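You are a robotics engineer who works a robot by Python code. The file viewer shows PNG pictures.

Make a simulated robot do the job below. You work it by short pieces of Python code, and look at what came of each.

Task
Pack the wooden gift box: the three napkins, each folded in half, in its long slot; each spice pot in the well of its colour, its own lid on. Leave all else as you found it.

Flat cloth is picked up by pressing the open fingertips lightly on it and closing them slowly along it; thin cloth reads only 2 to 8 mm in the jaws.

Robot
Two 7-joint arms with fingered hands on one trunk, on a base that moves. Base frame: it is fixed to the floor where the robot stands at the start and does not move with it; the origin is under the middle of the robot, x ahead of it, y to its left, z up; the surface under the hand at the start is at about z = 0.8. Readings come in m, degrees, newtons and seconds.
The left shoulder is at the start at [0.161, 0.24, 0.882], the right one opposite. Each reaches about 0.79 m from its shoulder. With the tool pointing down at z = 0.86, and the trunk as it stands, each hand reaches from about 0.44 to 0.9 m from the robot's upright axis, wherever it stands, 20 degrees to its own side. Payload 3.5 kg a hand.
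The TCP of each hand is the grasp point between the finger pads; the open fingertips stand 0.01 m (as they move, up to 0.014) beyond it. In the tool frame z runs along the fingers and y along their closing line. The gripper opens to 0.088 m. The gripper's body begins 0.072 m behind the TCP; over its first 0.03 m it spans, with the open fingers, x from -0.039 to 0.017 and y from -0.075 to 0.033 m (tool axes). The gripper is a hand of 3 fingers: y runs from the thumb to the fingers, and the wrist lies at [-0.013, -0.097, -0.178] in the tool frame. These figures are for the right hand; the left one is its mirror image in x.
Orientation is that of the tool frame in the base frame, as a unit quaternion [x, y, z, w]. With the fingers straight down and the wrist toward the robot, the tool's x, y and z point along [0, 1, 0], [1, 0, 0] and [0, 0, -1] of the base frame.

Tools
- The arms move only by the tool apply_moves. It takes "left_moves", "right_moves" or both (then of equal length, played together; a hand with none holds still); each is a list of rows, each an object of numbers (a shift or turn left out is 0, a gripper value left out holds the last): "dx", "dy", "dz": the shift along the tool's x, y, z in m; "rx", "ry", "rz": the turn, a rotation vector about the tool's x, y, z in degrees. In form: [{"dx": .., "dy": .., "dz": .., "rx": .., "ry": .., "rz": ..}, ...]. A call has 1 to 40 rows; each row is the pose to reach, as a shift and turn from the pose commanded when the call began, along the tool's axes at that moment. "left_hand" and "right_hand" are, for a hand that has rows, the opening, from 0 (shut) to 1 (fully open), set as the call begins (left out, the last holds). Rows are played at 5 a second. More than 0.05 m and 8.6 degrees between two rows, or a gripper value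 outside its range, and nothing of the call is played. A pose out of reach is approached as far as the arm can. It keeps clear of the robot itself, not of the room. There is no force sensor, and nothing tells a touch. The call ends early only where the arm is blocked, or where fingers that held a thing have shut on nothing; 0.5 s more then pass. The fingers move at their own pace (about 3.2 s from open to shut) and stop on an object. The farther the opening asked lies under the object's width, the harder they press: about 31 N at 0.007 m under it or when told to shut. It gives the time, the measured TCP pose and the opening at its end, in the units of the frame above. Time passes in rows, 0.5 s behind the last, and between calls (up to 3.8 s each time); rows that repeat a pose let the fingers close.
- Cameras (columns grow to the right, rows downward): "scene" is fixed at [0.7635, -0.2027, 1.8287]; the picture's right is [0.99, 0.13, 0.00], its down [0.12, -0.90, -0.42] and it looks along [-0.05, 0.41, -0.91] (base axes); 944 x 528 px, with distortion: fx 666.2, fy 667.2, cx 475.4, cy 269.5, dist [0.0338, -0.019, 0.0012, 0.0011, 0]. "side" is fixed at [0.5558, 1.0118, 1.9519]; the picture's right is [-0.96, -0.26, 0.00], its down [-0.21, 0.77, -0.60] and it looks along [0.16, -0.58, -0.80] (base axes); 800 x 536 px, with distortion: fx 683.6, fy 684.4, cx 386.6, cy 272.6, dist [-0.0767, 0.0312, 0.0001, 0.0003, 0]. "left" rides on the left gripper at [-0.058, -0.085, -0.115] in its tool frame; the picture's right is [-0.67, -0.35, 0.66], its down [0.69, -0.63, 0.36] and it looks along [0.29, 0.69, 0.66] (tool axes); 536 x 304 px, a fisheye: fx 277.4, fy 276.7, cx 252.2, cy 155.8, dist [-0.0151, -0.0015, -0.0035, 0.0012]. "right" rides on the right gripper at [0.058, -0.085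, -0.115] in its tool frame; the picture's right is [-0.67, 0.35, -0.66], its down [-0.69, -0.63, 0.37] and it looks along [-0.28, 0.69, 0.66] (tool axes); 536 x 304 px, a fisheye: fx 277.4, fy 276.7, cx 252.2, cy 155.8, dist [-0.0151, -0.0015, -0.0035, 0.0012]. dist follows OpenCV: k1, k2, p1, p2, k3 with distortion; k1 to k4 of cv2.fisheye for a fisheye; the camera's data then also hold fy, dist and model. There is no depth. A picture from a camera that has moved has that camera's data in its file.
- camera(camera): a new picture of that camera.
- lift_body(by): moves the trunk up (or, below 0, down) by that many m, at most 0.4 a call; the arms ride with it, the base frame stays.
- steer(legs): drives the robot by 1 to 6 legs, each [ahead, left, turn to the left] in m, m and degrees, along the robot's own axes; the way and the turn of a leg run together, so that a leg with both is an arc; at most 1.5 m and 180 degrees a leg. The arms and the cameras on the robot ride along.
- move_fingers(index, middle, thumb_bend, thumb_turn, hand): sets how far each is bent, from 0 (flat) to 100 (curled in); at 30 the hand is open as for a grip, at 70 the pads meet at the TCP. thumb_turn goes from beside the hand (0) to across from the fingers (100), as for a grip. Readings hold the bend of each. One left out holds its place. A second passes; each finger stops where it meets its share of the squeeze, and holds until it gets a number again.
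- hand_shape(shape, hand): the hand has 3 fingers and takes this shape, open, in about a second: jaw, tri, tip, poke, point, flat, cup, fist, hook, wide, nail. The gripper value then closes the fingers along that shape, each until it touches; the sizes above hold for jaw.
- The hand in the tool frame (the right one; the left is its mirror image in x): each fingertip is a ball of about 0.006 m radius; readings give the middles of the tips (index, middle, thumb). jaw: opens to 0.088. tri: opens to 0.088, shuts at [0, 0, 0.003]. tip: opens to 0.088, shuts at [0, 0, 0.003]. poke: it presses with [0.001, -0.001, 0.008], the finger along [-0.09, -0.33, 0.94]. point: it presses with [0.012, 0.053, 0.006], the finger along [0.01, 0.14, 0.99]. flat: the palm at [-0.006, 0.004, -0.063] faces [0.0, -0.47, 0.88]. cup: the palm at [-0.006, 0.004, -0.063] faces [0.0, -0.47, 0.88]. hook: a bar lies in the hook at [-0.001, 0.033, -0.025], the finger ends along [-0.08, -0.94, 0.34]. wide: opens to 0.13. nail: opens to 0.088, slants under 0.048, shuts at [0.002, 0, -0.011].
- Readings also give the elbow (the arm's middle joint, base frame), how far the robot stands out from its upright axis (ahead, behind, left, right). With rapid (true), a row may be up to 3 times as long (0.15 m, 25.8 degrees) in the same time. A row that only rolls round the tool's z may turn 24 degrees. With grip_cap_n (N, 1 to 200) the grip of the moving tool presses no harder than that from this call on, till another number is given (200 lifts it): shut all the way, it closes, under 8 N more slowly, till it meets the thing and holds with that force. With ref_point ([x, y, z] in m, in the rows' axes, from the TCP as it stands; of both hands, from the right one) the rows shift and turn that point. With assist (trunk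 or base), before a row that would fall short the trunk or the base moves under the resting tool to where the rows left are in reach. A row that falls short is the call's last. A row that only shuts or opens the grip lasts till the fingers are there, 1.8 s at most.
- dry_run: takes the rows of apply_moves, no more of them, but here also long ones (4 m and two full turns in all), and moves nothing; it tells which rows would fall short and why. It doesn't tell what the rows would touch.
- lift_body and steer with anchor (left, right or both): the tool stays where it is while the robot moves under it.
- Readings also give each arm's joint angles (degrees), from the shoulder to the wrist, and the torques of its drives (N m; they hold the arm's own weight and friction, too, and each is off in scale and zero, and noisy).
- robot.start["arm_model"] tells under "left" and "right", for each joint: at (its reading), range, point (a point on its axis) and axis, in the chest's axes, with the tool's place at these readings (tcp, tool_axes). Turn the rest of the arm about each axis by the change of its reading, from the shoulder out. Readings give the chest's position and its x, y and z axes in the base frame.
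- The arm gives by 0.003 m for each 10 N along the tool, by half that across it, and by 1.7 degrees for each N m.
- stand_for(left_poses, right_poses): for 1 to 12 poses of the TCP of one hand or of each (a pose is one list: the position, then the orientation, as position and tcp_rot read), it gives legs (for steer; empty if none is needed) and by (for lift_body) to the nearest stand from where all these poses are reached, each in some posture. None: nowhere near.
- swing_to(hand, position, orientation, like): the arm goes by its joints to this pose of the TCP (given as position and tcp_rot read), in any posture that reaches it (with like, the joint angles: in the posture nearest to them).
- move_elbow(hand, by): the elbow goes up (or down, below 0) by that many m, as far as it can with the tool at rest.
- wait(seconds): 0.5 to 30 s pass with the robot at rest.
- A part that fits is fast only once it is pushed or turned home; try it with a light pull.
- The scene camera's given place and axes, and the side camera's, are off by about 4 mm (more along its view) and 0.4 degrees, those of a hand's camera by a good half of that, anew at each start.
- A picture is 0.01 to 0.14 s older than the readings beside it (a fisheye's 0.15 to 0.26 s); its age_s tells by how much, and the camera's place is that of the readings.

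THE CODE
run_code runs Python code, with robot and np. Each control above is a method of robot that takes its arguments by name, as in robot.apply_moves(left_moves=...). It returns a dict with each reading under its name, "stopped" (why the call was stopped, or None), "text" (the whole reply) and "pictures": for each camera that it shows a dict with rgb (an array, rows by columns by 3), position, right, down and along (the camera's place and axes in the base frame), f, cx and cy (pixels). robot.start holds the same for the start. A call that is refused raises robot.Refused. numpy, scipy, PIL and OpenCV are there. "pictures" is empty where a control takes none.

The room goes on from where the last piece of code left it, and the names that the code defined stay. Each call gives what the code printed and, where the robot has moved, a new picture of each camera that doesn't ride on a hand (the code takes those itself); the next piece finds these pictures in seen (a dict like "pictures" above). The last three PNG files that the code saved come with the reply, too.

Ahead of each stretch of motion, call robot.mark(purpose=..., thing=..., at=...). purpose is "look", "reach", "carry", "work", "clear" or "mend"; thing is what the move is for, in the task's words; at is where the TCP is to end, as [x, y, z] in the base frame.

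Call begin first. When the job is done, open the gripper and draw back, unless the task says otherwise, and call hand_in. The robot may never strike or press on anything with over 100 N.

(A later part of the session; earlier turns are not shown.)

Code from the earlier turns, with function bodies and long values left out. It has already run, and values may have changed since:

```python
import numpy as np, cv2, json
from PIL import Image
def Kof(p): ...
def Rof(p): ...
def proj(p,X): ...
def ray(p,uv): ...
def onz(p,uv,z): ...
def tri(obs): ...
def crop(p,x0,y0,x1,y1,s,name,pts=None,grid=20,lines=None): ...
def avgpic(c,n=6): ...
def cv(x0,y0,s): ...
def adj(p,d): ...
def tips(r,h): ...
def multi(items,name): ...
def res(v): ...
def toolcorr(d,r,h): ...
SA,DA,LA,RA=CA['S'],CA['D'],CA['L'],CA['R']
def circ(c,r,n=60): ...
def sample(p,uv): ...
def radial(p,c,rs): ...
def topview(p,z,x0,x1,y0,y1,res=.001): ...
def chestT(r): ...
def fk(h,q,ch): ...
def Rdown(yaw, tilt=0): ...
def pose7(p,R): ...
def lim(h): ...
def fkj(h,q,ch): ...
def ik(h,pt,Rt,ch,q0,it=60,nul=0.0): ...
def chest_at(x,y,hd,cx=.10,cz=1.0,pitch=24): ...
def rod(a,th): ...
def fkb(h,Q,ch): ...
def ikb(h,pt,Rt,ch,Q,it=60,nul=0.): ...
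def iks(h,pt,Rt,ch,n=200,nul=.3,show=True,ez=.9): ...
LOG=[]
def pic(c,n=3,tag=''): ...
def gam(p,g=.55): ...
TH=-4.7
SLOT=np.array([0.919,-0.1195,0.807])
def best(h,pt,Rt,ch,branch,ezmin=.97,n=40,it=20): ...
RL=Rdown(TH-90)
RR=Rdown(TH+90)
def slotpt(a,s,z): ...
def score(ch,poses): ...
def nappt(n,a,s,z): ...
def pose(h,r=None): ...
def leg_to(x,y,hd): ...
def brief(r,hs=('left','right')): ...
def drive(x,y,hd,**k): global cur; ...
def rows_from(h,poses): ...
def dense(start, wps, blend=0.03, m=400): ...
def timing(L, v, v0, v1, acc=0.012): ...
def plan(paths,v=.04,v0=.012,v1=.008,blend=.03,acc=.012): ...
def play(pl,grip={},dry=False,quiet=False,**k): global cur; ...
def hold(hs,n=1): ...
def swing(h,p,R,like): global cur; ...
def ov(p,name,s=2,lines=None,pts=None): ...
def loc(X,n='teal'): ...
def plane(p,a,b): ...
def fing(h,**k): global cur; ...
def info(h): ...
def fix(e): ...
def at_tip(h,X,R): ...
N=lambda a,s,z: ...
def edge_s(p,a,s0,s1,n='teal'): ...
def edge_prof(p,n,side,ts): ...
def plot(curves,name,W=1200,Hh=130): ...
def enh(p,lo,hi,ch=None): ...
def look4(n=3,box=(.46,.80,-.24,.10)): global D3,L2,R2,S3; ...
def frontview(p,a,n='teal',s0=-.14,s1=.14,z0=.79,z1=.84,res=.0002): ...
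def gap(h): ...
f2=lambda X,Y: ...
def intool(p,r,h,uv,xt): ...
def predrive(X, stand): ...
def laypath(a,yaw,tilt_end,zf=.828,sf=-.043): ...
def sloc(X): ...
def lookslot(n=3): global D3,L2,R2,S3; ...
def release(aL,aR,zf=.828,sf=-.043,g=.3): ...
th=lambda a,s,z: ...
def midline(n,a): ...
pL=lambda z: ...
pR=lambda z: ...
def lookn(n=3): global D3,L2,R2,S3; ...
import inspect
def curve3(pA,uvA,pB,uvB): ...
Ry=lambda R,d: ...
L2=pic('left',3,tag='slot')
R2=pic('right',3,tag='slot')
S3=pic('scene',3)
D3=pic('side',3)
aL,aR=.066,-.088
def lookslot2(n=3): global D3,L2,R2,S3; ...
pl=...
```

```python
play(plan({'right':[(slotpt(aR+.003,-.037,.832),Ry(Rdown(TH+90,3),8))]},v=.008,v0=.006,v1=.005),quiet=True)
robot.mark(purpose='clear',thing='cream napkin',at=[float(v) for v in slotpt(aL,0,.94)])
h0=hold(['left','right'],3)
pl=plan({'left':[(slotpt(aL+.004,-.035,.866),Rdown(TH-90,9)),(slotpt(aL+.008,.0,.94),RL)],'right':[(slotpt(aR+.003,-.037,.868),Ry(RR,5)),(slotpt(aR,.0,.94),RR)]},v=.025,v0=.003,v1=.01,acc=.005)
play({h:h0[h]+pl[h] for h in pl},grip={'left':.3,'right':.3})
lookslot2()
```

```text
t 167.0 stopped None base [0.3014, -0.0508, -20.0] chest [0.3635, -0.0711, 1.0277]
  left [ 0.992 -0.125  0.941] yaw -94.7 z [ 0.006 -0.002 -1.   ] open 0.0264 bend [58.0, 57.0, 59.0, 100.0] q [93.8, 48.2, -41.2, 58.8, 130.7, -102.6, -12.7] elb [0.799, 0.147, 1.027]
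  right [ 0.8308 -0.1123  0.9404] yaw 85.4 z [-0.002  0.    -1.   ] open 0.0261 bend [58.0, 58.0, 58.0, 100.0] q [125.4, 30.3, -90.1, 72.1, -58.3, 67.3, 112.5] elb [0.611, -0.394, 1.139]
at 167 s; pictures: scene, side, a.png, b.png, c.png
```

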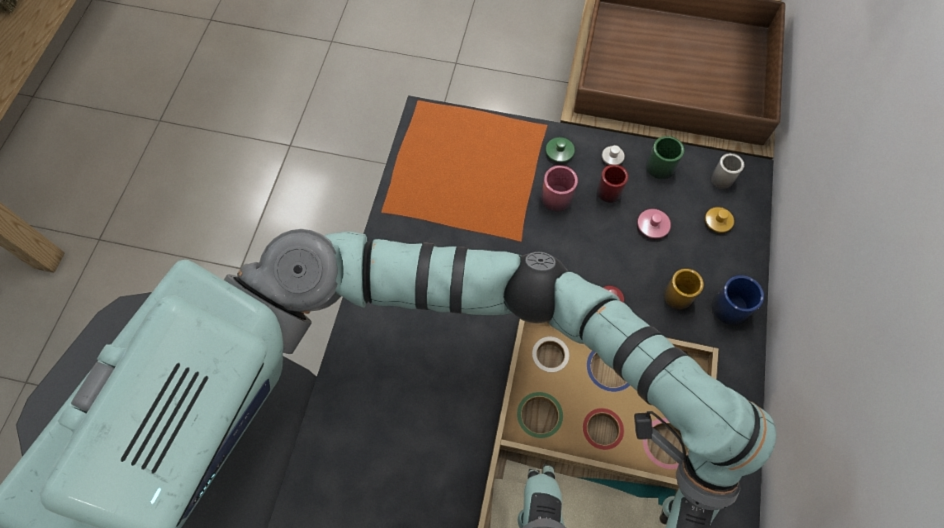

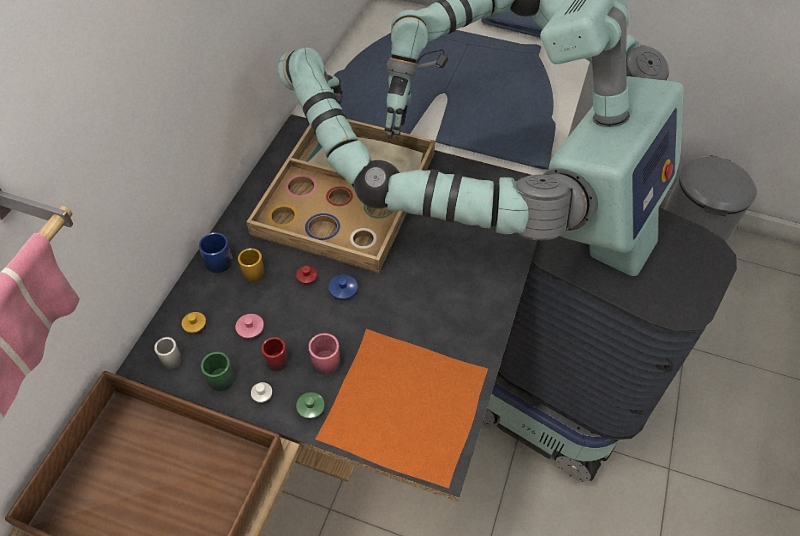

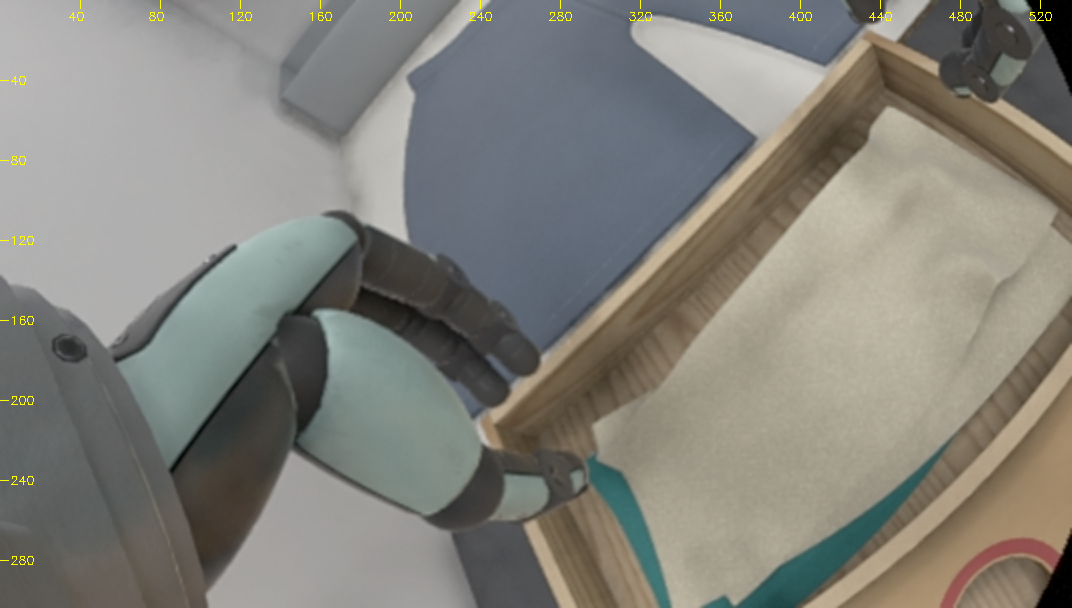

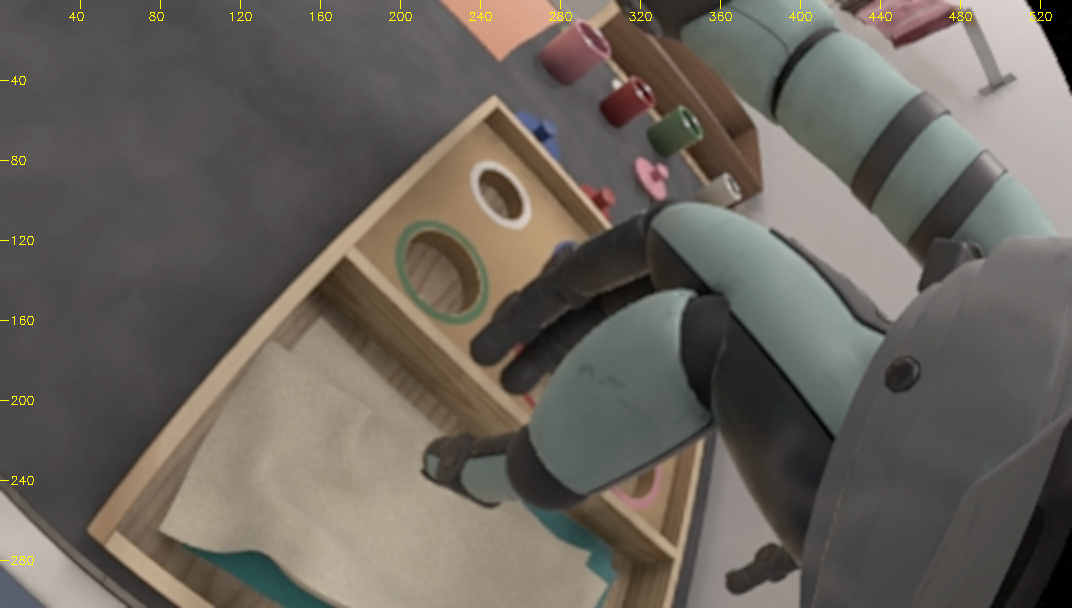

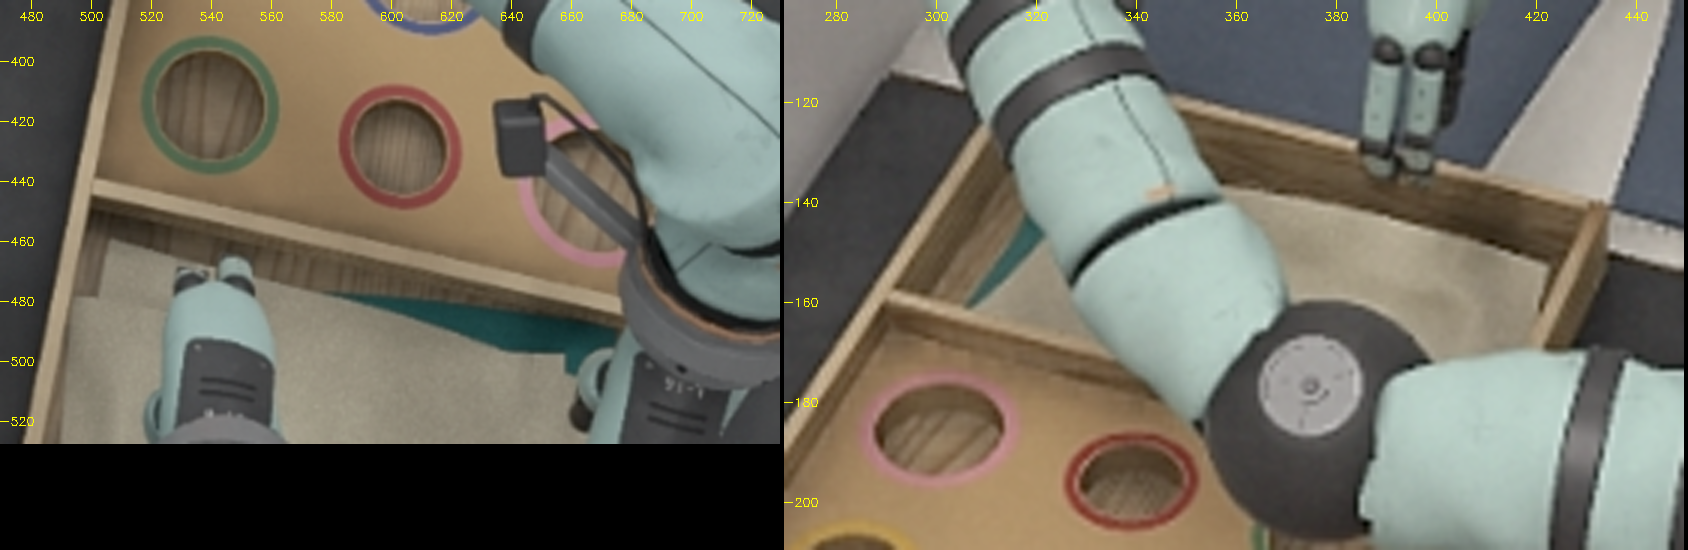

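```python
print('near top',sloc(onz(R2,[(135,170.5)],.813)),sloc(onz(S3,[(494.5,478)],.813)))
print('near bot',sloc(onz(R2,[(161,158)],.810)),sloc(onz(S3,[(506,459.5)],.810)))
print('fold',sloc(onz(R2,[(80,264),(130,277)],.814)),sloc(onz(L2,[(443,54),(330,195),(297,212)],.815)))
print('far',sloc(onz(R2,[(295,275),(293,282),(304,293)],.813)),sloc(onz(L2,[(362,298)],.813)))
ims=[topview(p,.813,SLOT[0]-.17,SLOT[0]+.17,SLOT[1]-.12,SLOT[1]+.12,.0005) for p in (gam(L2,.7),gam(R2,.7))]
Image.fromarray(np.hstack(ims)).save('a.png')
```

```text
near top [[-0.142   0.0338  0.813 ]] [[-0.1426  0.0379  0.813 ]]
near bot [[-0.1302  0.0672  0.81  ]] [[-0.1311  0.0675  0.81  ]]
fold [[-0.1294 -0.0701  0.814 ]
 [-0.0877 -0.0513  0.814 ]] [[-0.1285 -0.0704  0.815 ]
 [ 0.0666 -0.0493  0.815 ]
 [ 0.1066 -0.0603  0.815 ]]
far [[0.0936 0.0627 0.813 ]
 [0.0941 0.0522 0.813 ]
 [0.1208 0.0483 0.813 ]] [[0.0949 0.0545 0.813 ]]
at 167 s; pictures: a.png
```

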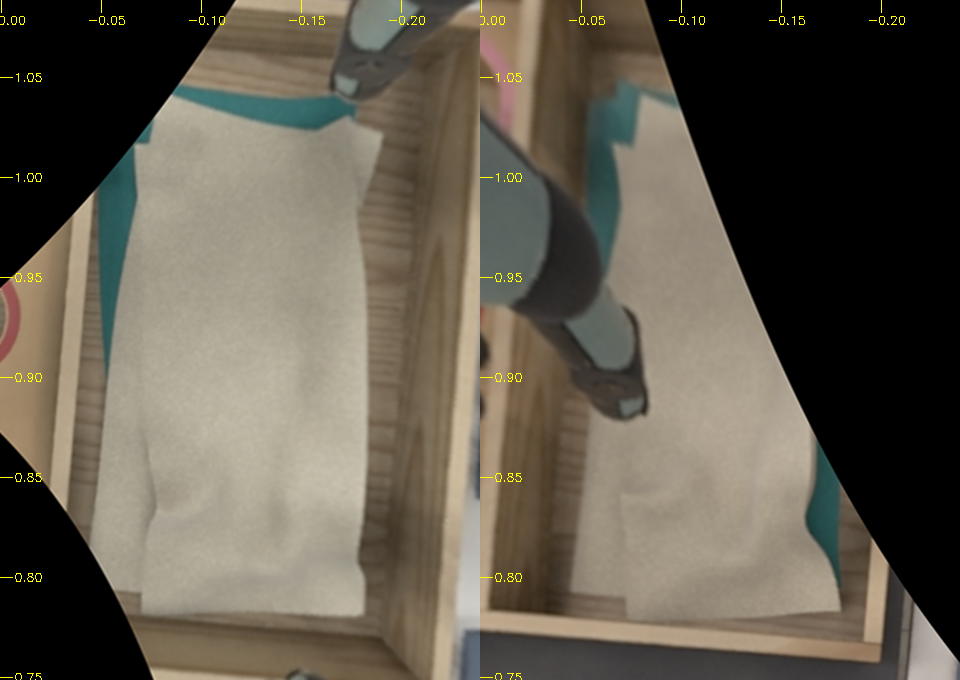

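```python
for i,e in enumerate(LOG):
    r=e['r']; h=e['cam']
    if e['tag'] in ('cream','teal','') or 1:
        if r['clock']<112:
            n='cream' if r['clock']>98 else 'teal'
            print(i,h,e['tag'],round(r['clock'],1),'z',r[h+'_position'][2],r[h+'_bend'][:3],'tips s',loc(tips(r,h),n)[:,1].round(3),'z',tips(r,h)[:,2].round(4))
```

```text
0 left start 0.0 z 1.0325 [30.0, 30.0, 30.0] tips s [0.375 0.389 0.372] z [1.031  1.0295 1.0324]
1 right start 0.0 z 1.0474 [30.0, 30.0, 30.0] tips s [0.016 0.002 0.003] z [1.0446 1.044  1.0462]
2 left lift 1.8 z 1.1307 [30.0, 30.0, 30.0] tips s [0.376 0.39  0.373] z [1.129  1.1275 1.1308]
3 right lift 1.8 z 1.1446 [30.0, 30.0, 30.0] tips s [0.016 0.002 0.004] z [1.1415 1.141  1.1437]
4 left t0 3.9 z 1.1329 [30.0, 30.0, 30.0] tips s [0.202 0.215 0.233] z [1.1314 1.13   1.1327]
5 right t0 3.9 z 1.1475 [30.0, 30.0, 30.0] tips s [-0.172 -0.185 -0.149] z [1.1447 1.1442 1.1463]
6 left t1 11.0 z 0.93 [30.0, 30.0, 30.0] tips s [-0.049 -0.051  0.049] z [0.9285 0.927  0.9299]
7 right t1 11.0 z 0.9299 [30.0, 30.0, 30.0] tips s [ 0.049  0.05  -0.05 ] z [0.9271 0.9265 0.9287]
8 left t2 12.8 z 0.8187 [42.0, 43.0, 42.0] tips s [-0.035 -0.035  0.037] z [0.8139 0.8153 0.8157]
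9 right t2 12.8 z 0.8176 [43.0, 43.0, 41.0] tips s [ 0.035  0.036 -0.037] z [0.8132 0.8153 0.8149]
10 left x 21.2 z 0.8096 [73.0, 73.0, 70.0] tips s [0.004 0.003 0.001] z [0.8084 0.8071 0.8098]
11 right x 21.2 z 0.8097 [43.0, 43.0, 45.0] tips s [ 0.038  0.038 -0.035] z [0.806  0.8079 0.8069]
12 left x 24.9 z 0.8347 [72.0, 72.0, 69.0] tips s [0.003 0.    0.001] z [0.8335 0.8333 0.8356]
13 right x 24.9 z 0.8101 [43.0, 43.0, 41.0] tips s [ 0.037  0.037 -0.035] z [0.8064 0.8082 0.8066]
14 left x 26.3 z 0.8345 [72.0, 71.0, 67.0] tips s [ 0.004 -0.003  0.002] z [0.8331 0.8308 0.8364]
15 right x 26.3 z 0.8102 [53.0, 54.0, 50.0] tips s [ 0.025  0.026 -0.027] z [0.8063 0.8077 0.8081]
16 left x 28.3 z 0.8345 [71.0, 71.0, 67.0] tips s [-0.    -0.002  0.006] z [0.831  0.8297 0.8349]
17 right x 28.3 z 0.8113 [56.0, 62.0, 52.0] tips s [ 0.024  0.018 -0.022] z [0.8067 0.808  0.8105]
18 left x 28.3 z 0.8345 [71.0, 71.0, 67.0] tips s [-0.    -0.002  0.006] z [0.831  0.8297 0.8349]
19 left x 29.2 z 0.8345 [71.0, 71.0, 67.0] tips s [ 0.    -0.002  0.005] z [0.832  0.8297 0.8349]
20 right x 29.2 z 0.8111 [64.0, 66.0, 55.0] tips s [ 0.013  0.012 -0.022] z [0.8064 0.8076 0.8104]
21 left x 30.1 z 0.8346 [71.0, 71.0, 67.0] tips s [-0.    -0.002  0.005] z [0.8321 0.8298 0.835 ]
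22 right x 30.1 z 0.8108 [72.0, 72.0, 70.0] tips s [ 0.004  0.003 -0.014] z [0.811  0.811  0.8068]
23 left x 31.2 z 0.8346 [71.0, 71.0, 67.0] tips s [ 0.    -0.002  0.006] z [0.8321 0.8298 0.835 ]
24 right x 31.2 z 0.8326 [73.0, 72.0, 70.0] tips s [ 0.002  0.004 -0.01 ] z [0.8335 0.8328 0.8286]
25 right x 31.2 z 0.8326 [73.0, 72.0, 70.0] tips s [ 0.002  0.004 -0.01 ] z [0.8335 0.8328 0.8286]
26 left x 34.0 z 0.835 [71.0, 71.0, 67.0] tips s [ 0.001 -0.002  0.006] z [0.8325 0.8302 0.8354]
27 right x 34.0 z 0.8104 [46.0, 46.0, 39.0] tips s [ 0.018  0.019 -0.051] z [0.8082 0.8081 0.8071]
28 left x 35.7 z 0.8347 [71.0, 71.0, 67.0] tips s [-0.    -0.002  0.005] z [0.8322 0.8299 0.8351]
29 right x 35.7 z 0.8577 [46.0, 46.0, 38.0] tips s [-0.027 -0.026 -0.101] z [0.8551 0.855  0.8561]
30 left x 42.1 z 0.8142 [44.0, 50.0, 50.0] tips s [0.086 0.094 0.149] z [0.8068 0.8078 0.8154]
31 right x 42.1 z 0.8137 [45.0, 50.0, 50.0] tips s [-0.09  -0.095 -0.151] z [0.8061 0.807  0.8158]
32 left x 46.0 z 0.8142 [47.0, 50.0, 50.0] tips s [0.087 0.092 0.147] z [0.806  0.8078 0.8154]
33 right x 46.0 z 0.814 [45.0, 50.0, 50.0] tips s [-0.09  -0.096 -0.151] z [0.8067 0.8069 0.8161]
34 left x 50.2 z 0.8107 [58.0, 62.0, 62.0] tips s [-0.019 -0.015  0.016] z [0.807  0.8068 0.8084]
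35 right x 50.2 z 0.811 [57.0, 62.0, 62.0] tips s [ 0.015  0.012 -0.018] z [0.806  0.8083 0.8073]
36 left x 50.2 z 0.8107 [58.0, 62.0, 62.0] tips s [-0.019 -0.015  0.016] z [0.807  0.8068 0.8084]
37 left x 57.1 z 0.8095 [35.0, 45.0, 45.0] tips s [-0.042 -0.034  0.036] z [0.8068 0.8059 0.8072]
38 right x 57.1 z 0.8102 [35.0, 45.0, 44.0] tips s [ 0.036  0.027 -0.039] z [0.8059 0.8073 0.8066]
39 left x 58.3 z 0.8415 [35.0, 46.0, 46.0] tips s [-0.055 -0.044  0.02 ] z [0.8364 0.8391 0.839 ]
40 right x 58.3 z 0.8418 [35.0, 46.0, 43.0] tips s [ 0.026  0.016 -0.05 ] z [0.8377 0.8394 0.8382]
41 right x 58.3 z 0.8418 [35.0, 46.0, 43.0] tips s [ 0.026  0.016 -0.05 ] z [0.8377 0.8394 0.8382]
42 left x 58.3 z 0.8415 [35.0, 46.0, 46.0] tips s [-0.055 -0.044  0.02 ] z [0.8364 0.8391 0.839 ]
43 left x 61.7 z 0.8103 [56.0, 56.0, 56.0] tips s [-0.017 -0.018  0.025] z [0.8075 0.8085 0.8082]
44 right x 61.7 z 0.8115 [43.0, 59.0, 58.0] tips s [ 0.026  0.013 -0.024] z [0.8048 0.8091 0.8086]
45 left x 64.8 z 0.8107 [74.0, 72.0, 70.0] tips s [0.006 0.002 0.013] z [0.8124 0.8109 0.8072]
46 right x 64.8 z 0.8161 [58.0, 64.0, 64.0] tips s [ 0.014  0.009 -0.012] z [0.8136 0.8147 0.8165]
47 left x 70.0 z 0.8403 [74.0, 72.0, 70.0] tips s [0.006 0.002 0.012] z [0.842  0.8405 0.8365]
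48 right x 70.0 z 0.8403 [73.0, 72.0, 70.0] tips s [-0.005 -0.002 -0.016] z [0.8411 0.8392 0.8366]
49 left x 73.3 z 0.8106 [63.0, 64.0, 63.0] tips s [-0.012 -0.012  0.014] z [0.8059 0.8071 0.8083]
50 right x 73.3 z 0.8403 [73.0, 72.0, 70.0] tips s [-0.005 -0.002 -0.016] z [0.8411 0.8392 0.8366]
51 left x 74.2 z 0.8116 [66.0, 65.0, 73.0] tips s [-0.009 -0.01   0.004] z [0.8077 0.8065 0.811 ]
52 left x 77.4 z 0.9503 [66.0, 66.0, 73.0] tips s [-0.012 -0.012 -0.001] z [0.9463 0.9454 0.9493]
53 right x 77.4 z 0.9505 [73.0, 72.0, 70.0] tips s [ 0.     0.003 -0.011] z [0.9513 0.9493 0.947 ]
54 left slot 83.1 z 0.9839 [66.0, 66.0, 73.0] tips s [0.069 0.07  0.08 ] z [0.9799 0.9789 0.9829]
55 right slot 83.1 z 0.9846 [73.0, 72.0, 70.0] tips s [0.081 0.084 0.07 ] z [0.9854 0.9834 0.9811]
56 left slot 89.2 z 0.8292 [66.0, 66.0, 73.0] tips s [-0.088 -0.088 -0.076] z [0.8271 0.8263 0.8277]
57 right slot 89.2 z 0.8287 [73.0, 72.0, 70.0] tips s [-0.078 -0.075 -0.089] z [0.8295 0.8275 0.8252]
58 left slot 92.6 z 0.9408 [58.0, 58.0, 57.0] tips s [-0.066 -0.066 -0.027] z [0.9377 0.9375 0.9392]
59 right slot 92.6 z 0.9406 [58.0, 58.0, 59.0] tips s [-0.028 -0.028 -0.067] z [0.9368 0.9375 0.9374]
60 left slot 95.8 z 0.8215 [58.0, 58.0, 57.0] tips s [-0.055 -0.055 -0.016] z [0.821  0.8209 0.8172]
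61 right slot 95.8 z 0.9402 [58.0, 58.0, 59.0] tips s [-0.028 -0.028 -0.067] z [0.9364 0.9371 0.937 ]
62 left slot 97.7 z 0.8212 [58.0, 58.0, 59.0] tips s [-0.038 -0.039 -0.001] z [0.8207 0.8206 0.8154]
63 left slot 99.9 z 0.9415 [41.0, 41.0, 42.0] tips s [-0.347 -0.348 -0.271] z [0.9382 0.939  0.9385]
64 right slot 99.9 z 0.9404 [58.0, 58.0, 59.0] tips s [-0.291 -0.291 -0.33 ] z [0.9366 0.9373 0.9372]
65 right slot 99.9 z 0.9404 [58.0, 58.0, 59.0] tips s [-0.291 -0.291 -0.33 ] z [0.9366 0.9373 0.9372]
66 left slot 99.9 z 0.9415 [41.0, 41.0, 42.0] tips s [-0.347 -0.348 -0.271] z [0.9382 0.939  0.9385]
67 left cream 107.6 z 0.8104 [61.0, 57.0, 58.0] tips s [-0.018 -0.024  0.015] z [0.8061 0.8072 0.8076]
68 right cream 107.6 z 0.8109 [62.0, 59.0, 57.0] tips s [ 0.016  0.018 -0.026] z [0.8076 0.8066 0.8073]
69 left cream 108.5 z 0.8108 [66.0, 65.0, 71.0] tips s [-0.011 -0.014  0.003] z [0.8065 0.8069 0.8084]
70 left cream 110.3 z 0.8473 [66.0, 68.0, 72.0] tips s [-0.01  -0.008  0.002] z [0.843  0.8426 0.8448]
71 right cream 110.3 z 0.8299 [62.0, 59.0, 60.0] tips s [ 0.017  0.02  -0.016] z [0.8267 0.8257 0.8267]
72 left cream 110.3 z 0.8473 [66.0, 68.0, 72.0] tips s [-0.01  -0.008  0.002] z [0.843  0.8426 0.8448]
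73 right cream 110.3 z 0.8299 [62.0, 59.0, 60.0] tips s [ 0.017  0.02  -0.016] z [0.8267 0.8257 0.8267]
at 167 s; pictures: none, as the robot has not moved
```

```python
multi([(gam(LOG[67]['raw'],.8),200,120,380,304,4),(gam(LOG[68]['raw'],.8),150,120,330,304,4)],'a.png')
multi([(gam(LOG[69]['raw'],.8),200,120,380,304,4),(gam(LOG[49]['raw'],.8),200,120,380,304,4)],'b.png')
multi([(gam(LOG[34]['raw'],.8),200,120,380,304,4),(gam(LOG[35]['raw'],.8),150,120,330,304,4)],'c.png')
```

```text
at 167 s; pictures: a.png, b.png, c.png
```

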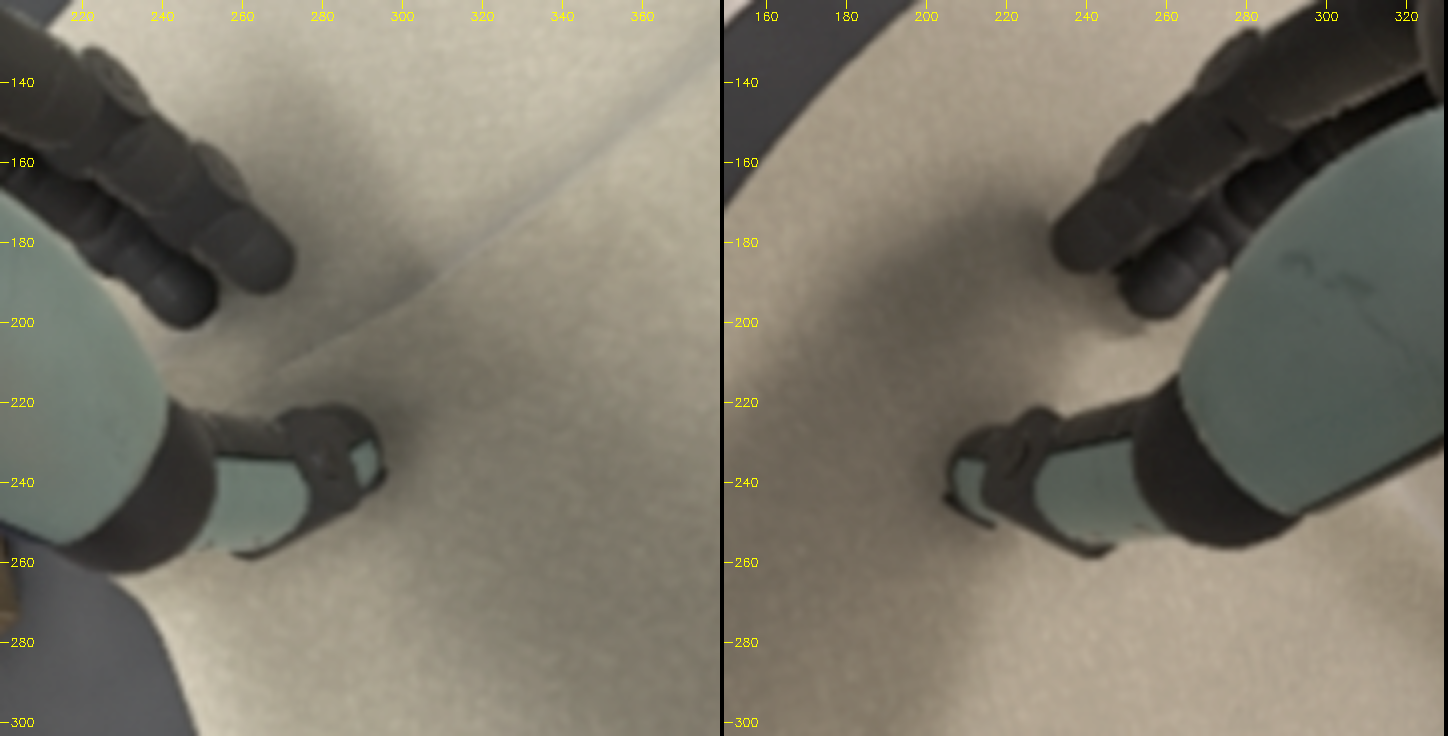

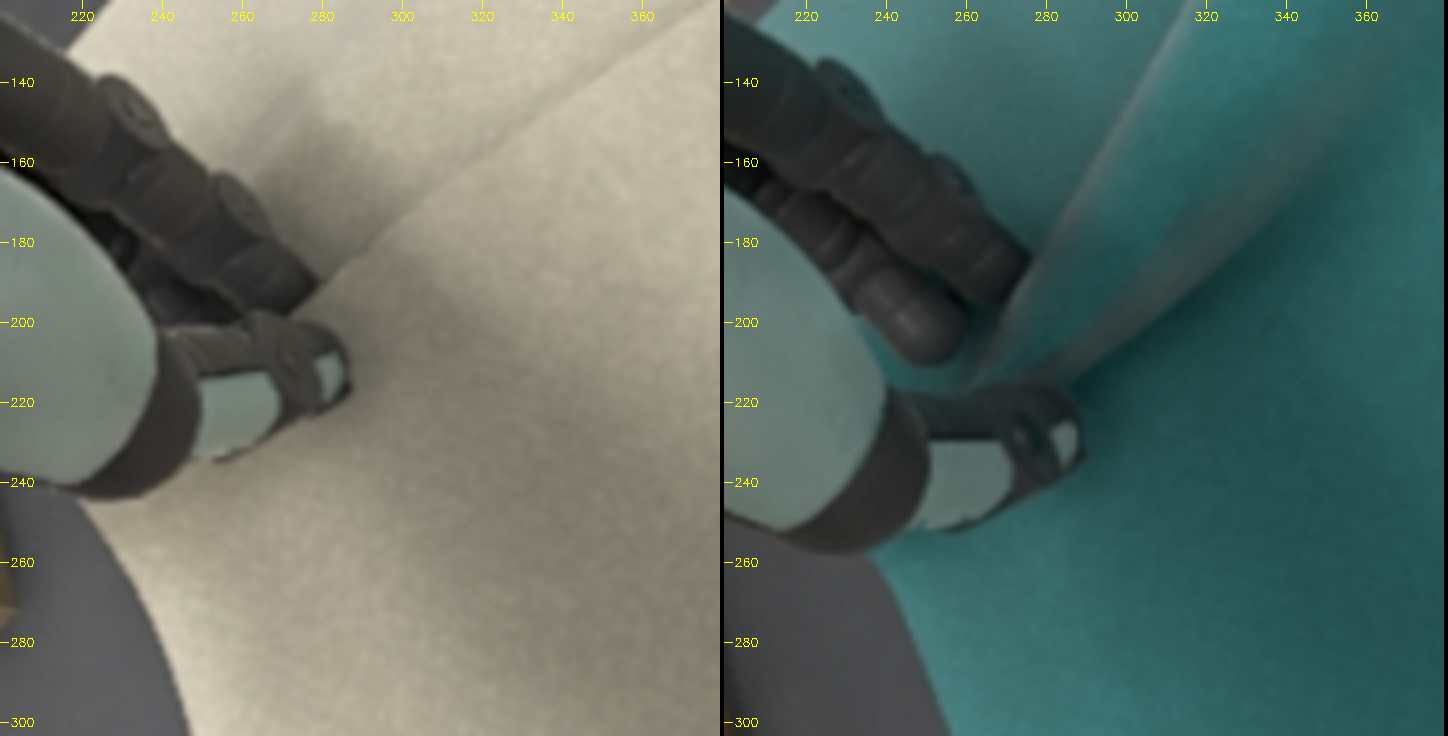

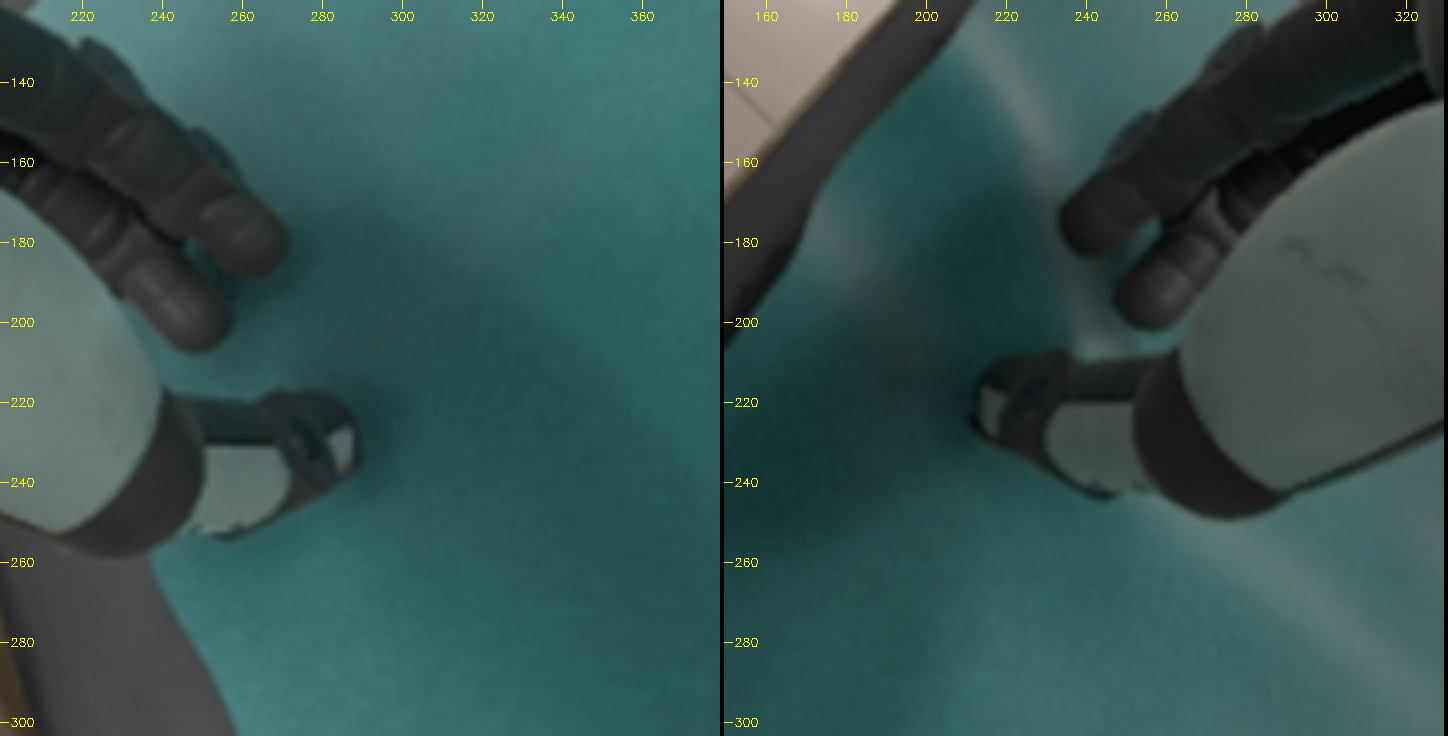

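```python
NN='orange'; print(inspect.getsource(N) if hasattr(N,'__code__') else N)
mL,mR=-.0006,.0032; HA=.08
robot.mark(purpose='reach',thing='orange napkin',at=[float(v) for v in N(HA,mL,.82)])
drive(.147,.52,-20)
RLp=Rdown(TH-90,.6); RRp=Rdown(TH+90,.3)
pl=plan({'left':[(N(HA+.01,mL,.90),RLp),pL(.822)],'right':[(N(-HA+.01,mR,.90),RRp),pR(.822)]},v=.03,v0=.012,v1=.006,acc=.008)
play(pl,dry=True)
lookn()
```

```text
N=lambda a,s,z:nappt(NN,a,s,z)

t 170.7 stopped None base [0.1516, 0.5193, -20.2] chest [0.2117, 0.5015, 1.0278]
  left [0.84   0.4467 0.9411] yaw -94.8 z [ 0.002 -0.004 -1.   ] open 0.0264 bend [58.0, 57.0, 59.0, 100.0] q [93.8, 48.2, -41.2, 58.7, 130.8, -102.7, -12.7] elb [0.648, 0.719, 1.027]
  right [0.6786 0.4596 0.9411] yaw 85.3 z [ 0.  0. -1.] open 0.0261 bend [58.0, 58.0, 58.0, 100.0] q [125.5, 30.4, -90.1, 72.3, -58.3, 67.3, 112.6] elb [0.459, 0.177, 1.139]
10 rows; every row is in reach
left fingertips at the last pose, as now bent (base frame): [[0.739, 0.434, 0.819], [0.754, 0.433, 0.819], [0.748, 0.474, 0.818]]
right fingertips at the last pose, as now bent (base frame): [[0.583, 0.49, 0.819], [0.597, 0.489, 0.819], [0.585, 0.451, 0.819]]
at 171 s; pictures: scene, side, a.png, b.png, c.png
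```

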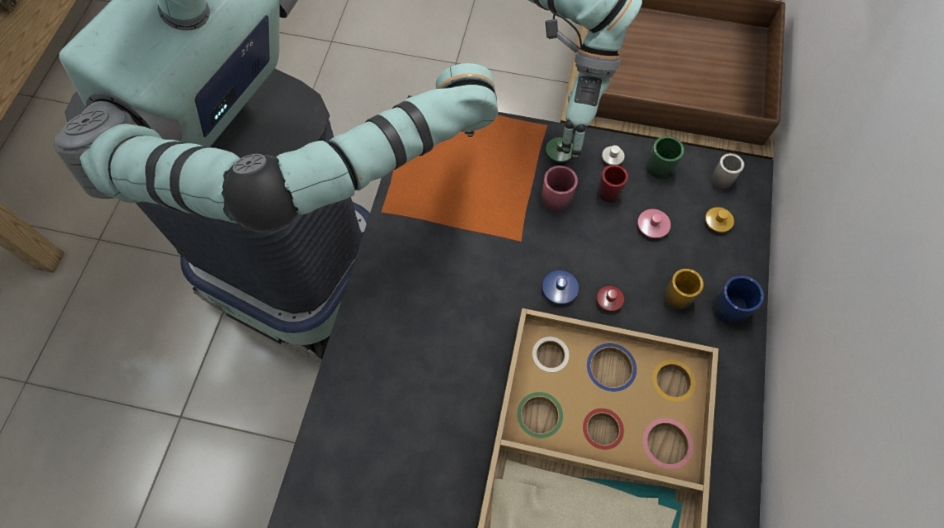

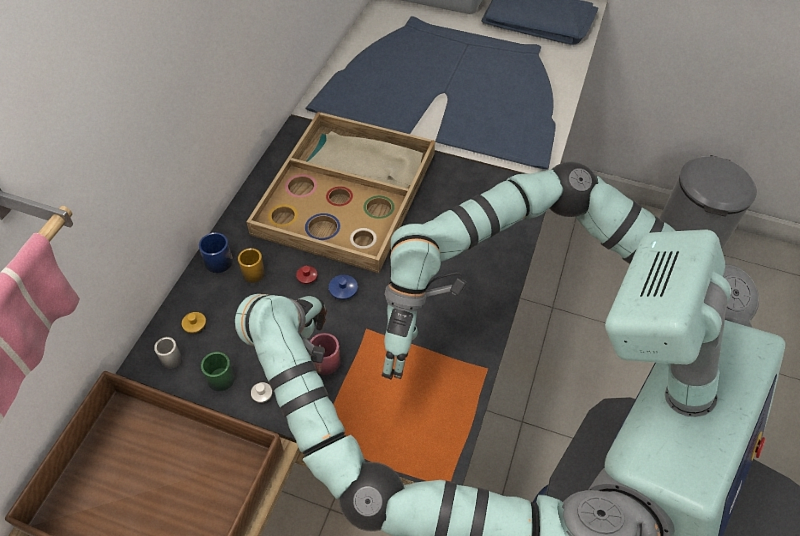

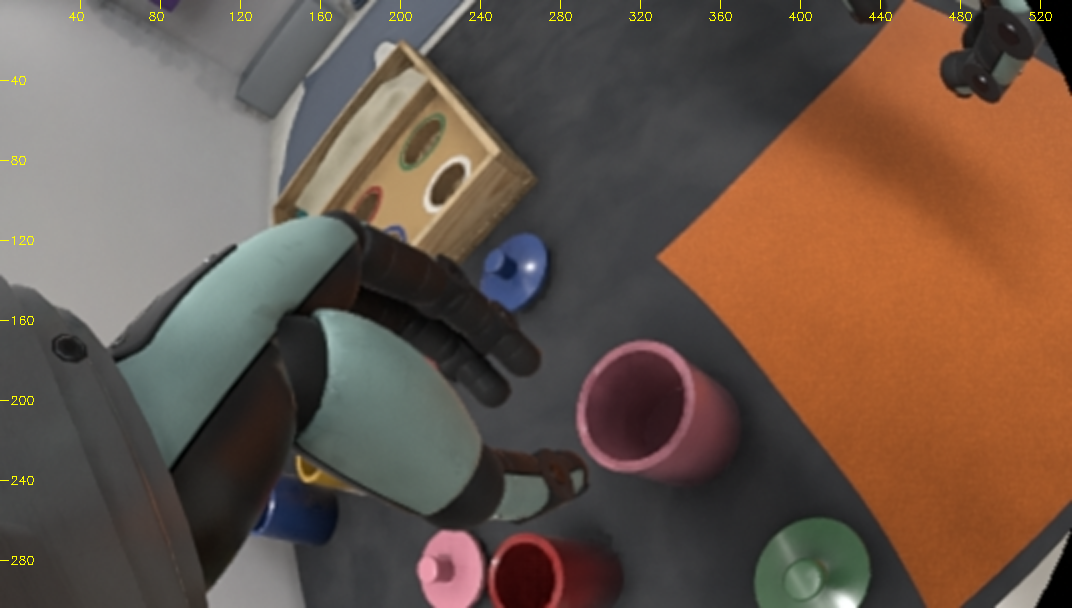

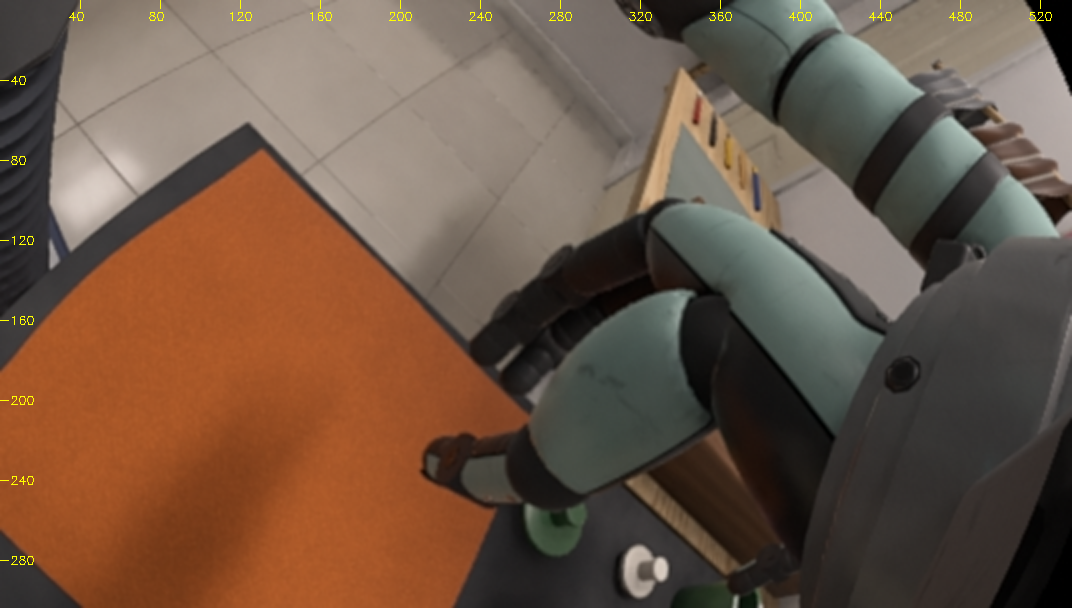

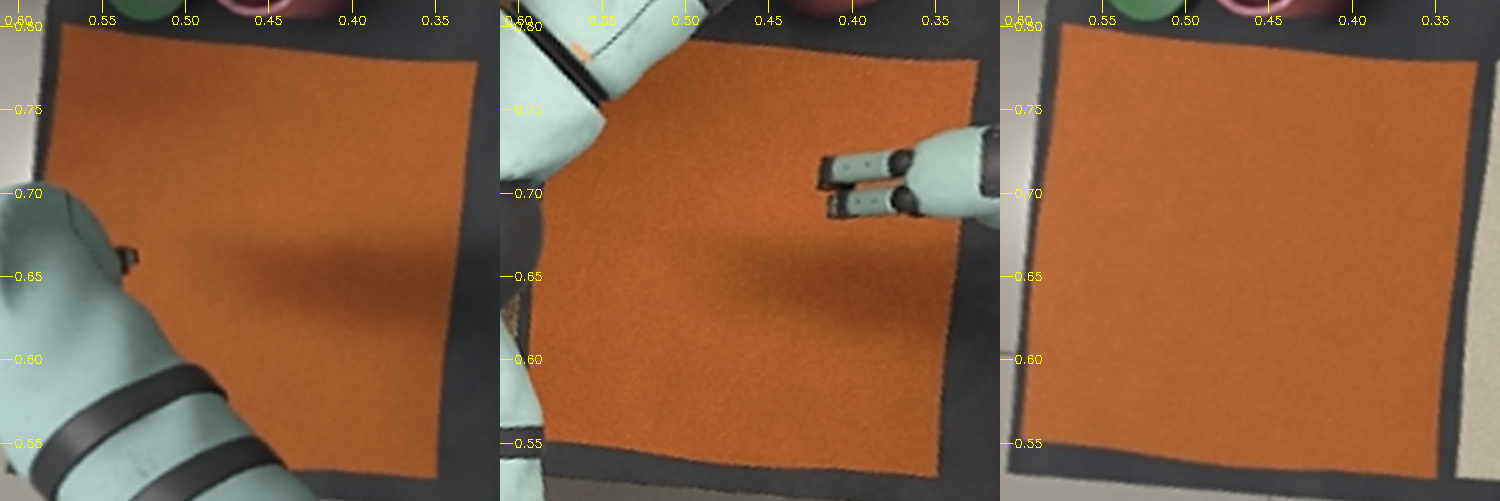

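```python
HA=.092
mL,mR=midline('orange',HA),midline('orange',-HA); print(mL,mR)
pl=plan({'left':[(N(HA+.006,mL,.90),RLp),pL(.819)],'right':[(N(-HA+.006,mR,.90),RRp),pR(.819)]},v=.028,v0=.012,v1=.006,acc=.008)
robot.mark(purpose='reach',thing='orange napkin',at=[float(v) for v in N(HA,mL,.8087)])
play(pl,grip={'left':.65,'right':.65}); info('left'); info('right')
```

```text
-0.0008983403468585532 0.0032123702293937254
t 173.1 stopped None base [0.1516, 0.5191, -20.2] chest [0.2115, 0.5009, 1.0278]
  left [0.7568 0.4525 0.8189] yaw -94.6 z [-0.    -0.012 -1.   ] open 0.0571 bend [44.0, 44.0, 44.0, 100.0] q [71.2, 54.2, -39.7, 90.2, 116.3, -83.6, -8.3] elb [0.622, 0.79, 0.943]
  right [0.5742 0.4712 0.8189] yaw 85.2 z [ 0.     0.008 -1.   ] open 0.0581 bend [44.0, 44.0, 43.0, 99.0] q [120.5, 35.9, -100.3, 104.6, -67.3, 34.8, 140.4] elb [0.452, 0.14, 1.116]
left t 173.1 None [0.7568, 0.4525, 0.8189] open 0.0571 [44.0, 44.0, 44.0, 100.0] tips [[0.0866, -0.0355, 0.8162], [0.1025, -0.0353, 0.8164], [0.0913, 0.033, 0.8148]] tq [12.91, 5.87, 5.78, 1.88]
right t 173.1 None [0.5742, 0.4712, 0.8189] open 0.0581 [44.0, 44.0, 43.0, 99.0] tips [[-0.0971, 0.0355, 0.8164], [-0.083, 0.0361, 0.8165], [-0.0923, -0.0336, 0.8154]] tq [12.14, 5.52, 7.59, -1.57]
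at 173 s; pictures: scene, side
```

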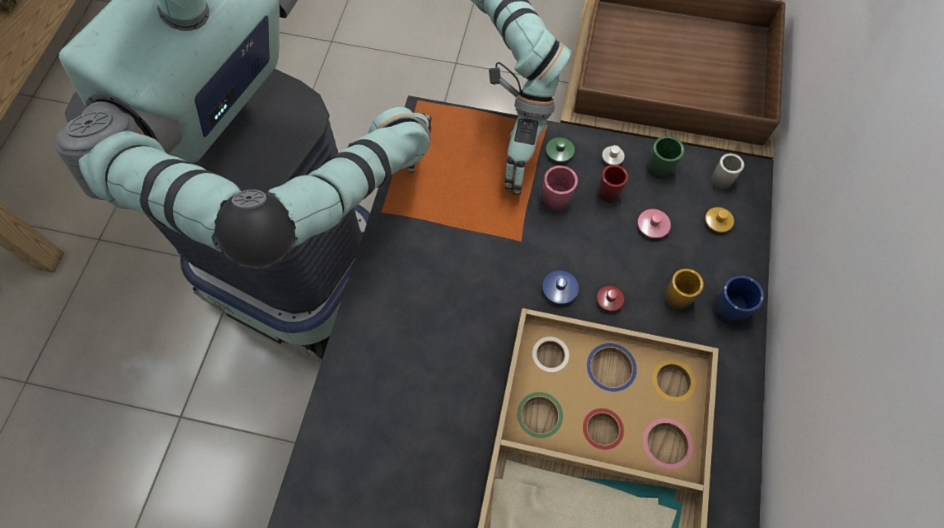

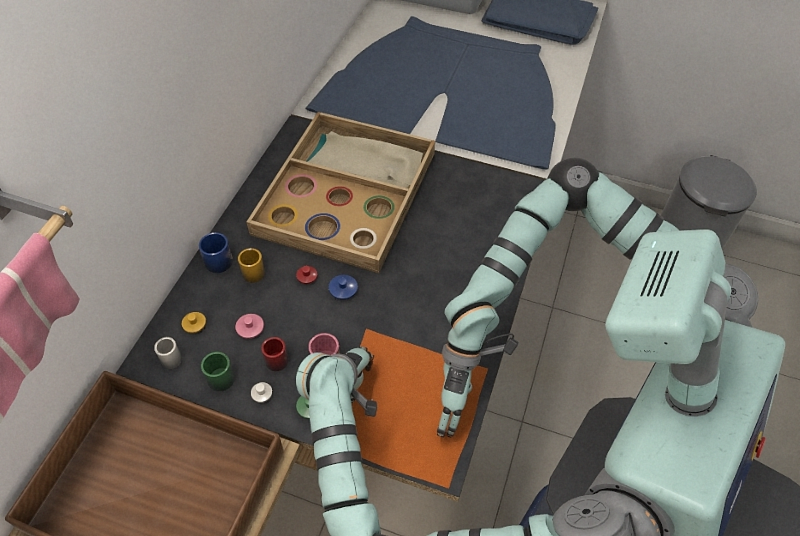

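```python
RLp=Rdown(TH-90,-.4); RRp=Rdown(TH+90,-.4)
play(plan({'left':[pL(.8085)],'right':[pR(.8085)]},v=.006,v0=.005,v1=.003,acc=.004),quiet=True); info('left'); info('right')
robot.mark(purpose='work',thing='orange napkin',at=[float(v) for v in N(HA,mL,.8085)])
fing('right',index=62,middle=60,thumb_bend=60)
fing('left',index=62,middle=60,thumb_bend=60)
lookn()
print([[(edge_s(p,a,.08,.14,NN),edge_s(p,a,-.08,-.14,NN)) for p in (S3,D3,SA)] for a in (.1,-.1)])
```

```text
left t 174.1 None [0.7572, 0.4524, 0.81] open 0.0571 [44.0, 44.0, 44.0, 100.0] tips [[0.087, -0.0355, 0.8067], [0.1029, -0.0354, 0.8069], [0.0918, 0.033, 0.8065]] tq [10.46, 5.15, 4.16, 1.26]
right t 174.1 None [0.5742, 0.4719, 0.8098] open 0.0581 [44.0, 44.0, 43.0, 99.0] tips [[-0.0971, 0.0362, 0.8071], [-0.083, 0.0368, 0.8072], [-0.0924, -0.0329, 0.8065]] tq [10.8, 5.97, 6.06, -1.72]
right t 175.0 None [0.5745, 0.4736, 0.8112] open 0.0264 [53.0, 60.0, 58.0, 100.0] tips [[-0.0967, 0.0274, 0.8064], [-0.0831, 0.0217, 0.808], [-0.095, -0.013, 0.8082]] tq [9.71, 6.75, 2.89, -1.43]
left t 176.0 None [0.7567, 0.4513, 0.8106] open 0.0182 [62.0, 56.0, 58.0, 100.0] tips [[0.0865, -0.0177, 0.8064], [0.1003, -0.0235, 0.807], [0.0893, 0.015, 0.8077]] tq [10.62, 6.48, 3.73, 0.44]
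[[(0.1187, -0.1157), (0.0818, -0.1166), (0.1337, -0.1385)], [(0.1343, -0.122), (0.1163, -0.137), (0.1343, -0.1343)]]
at 176 s; pictures: scene, side, a.png, b.png, c.png
```

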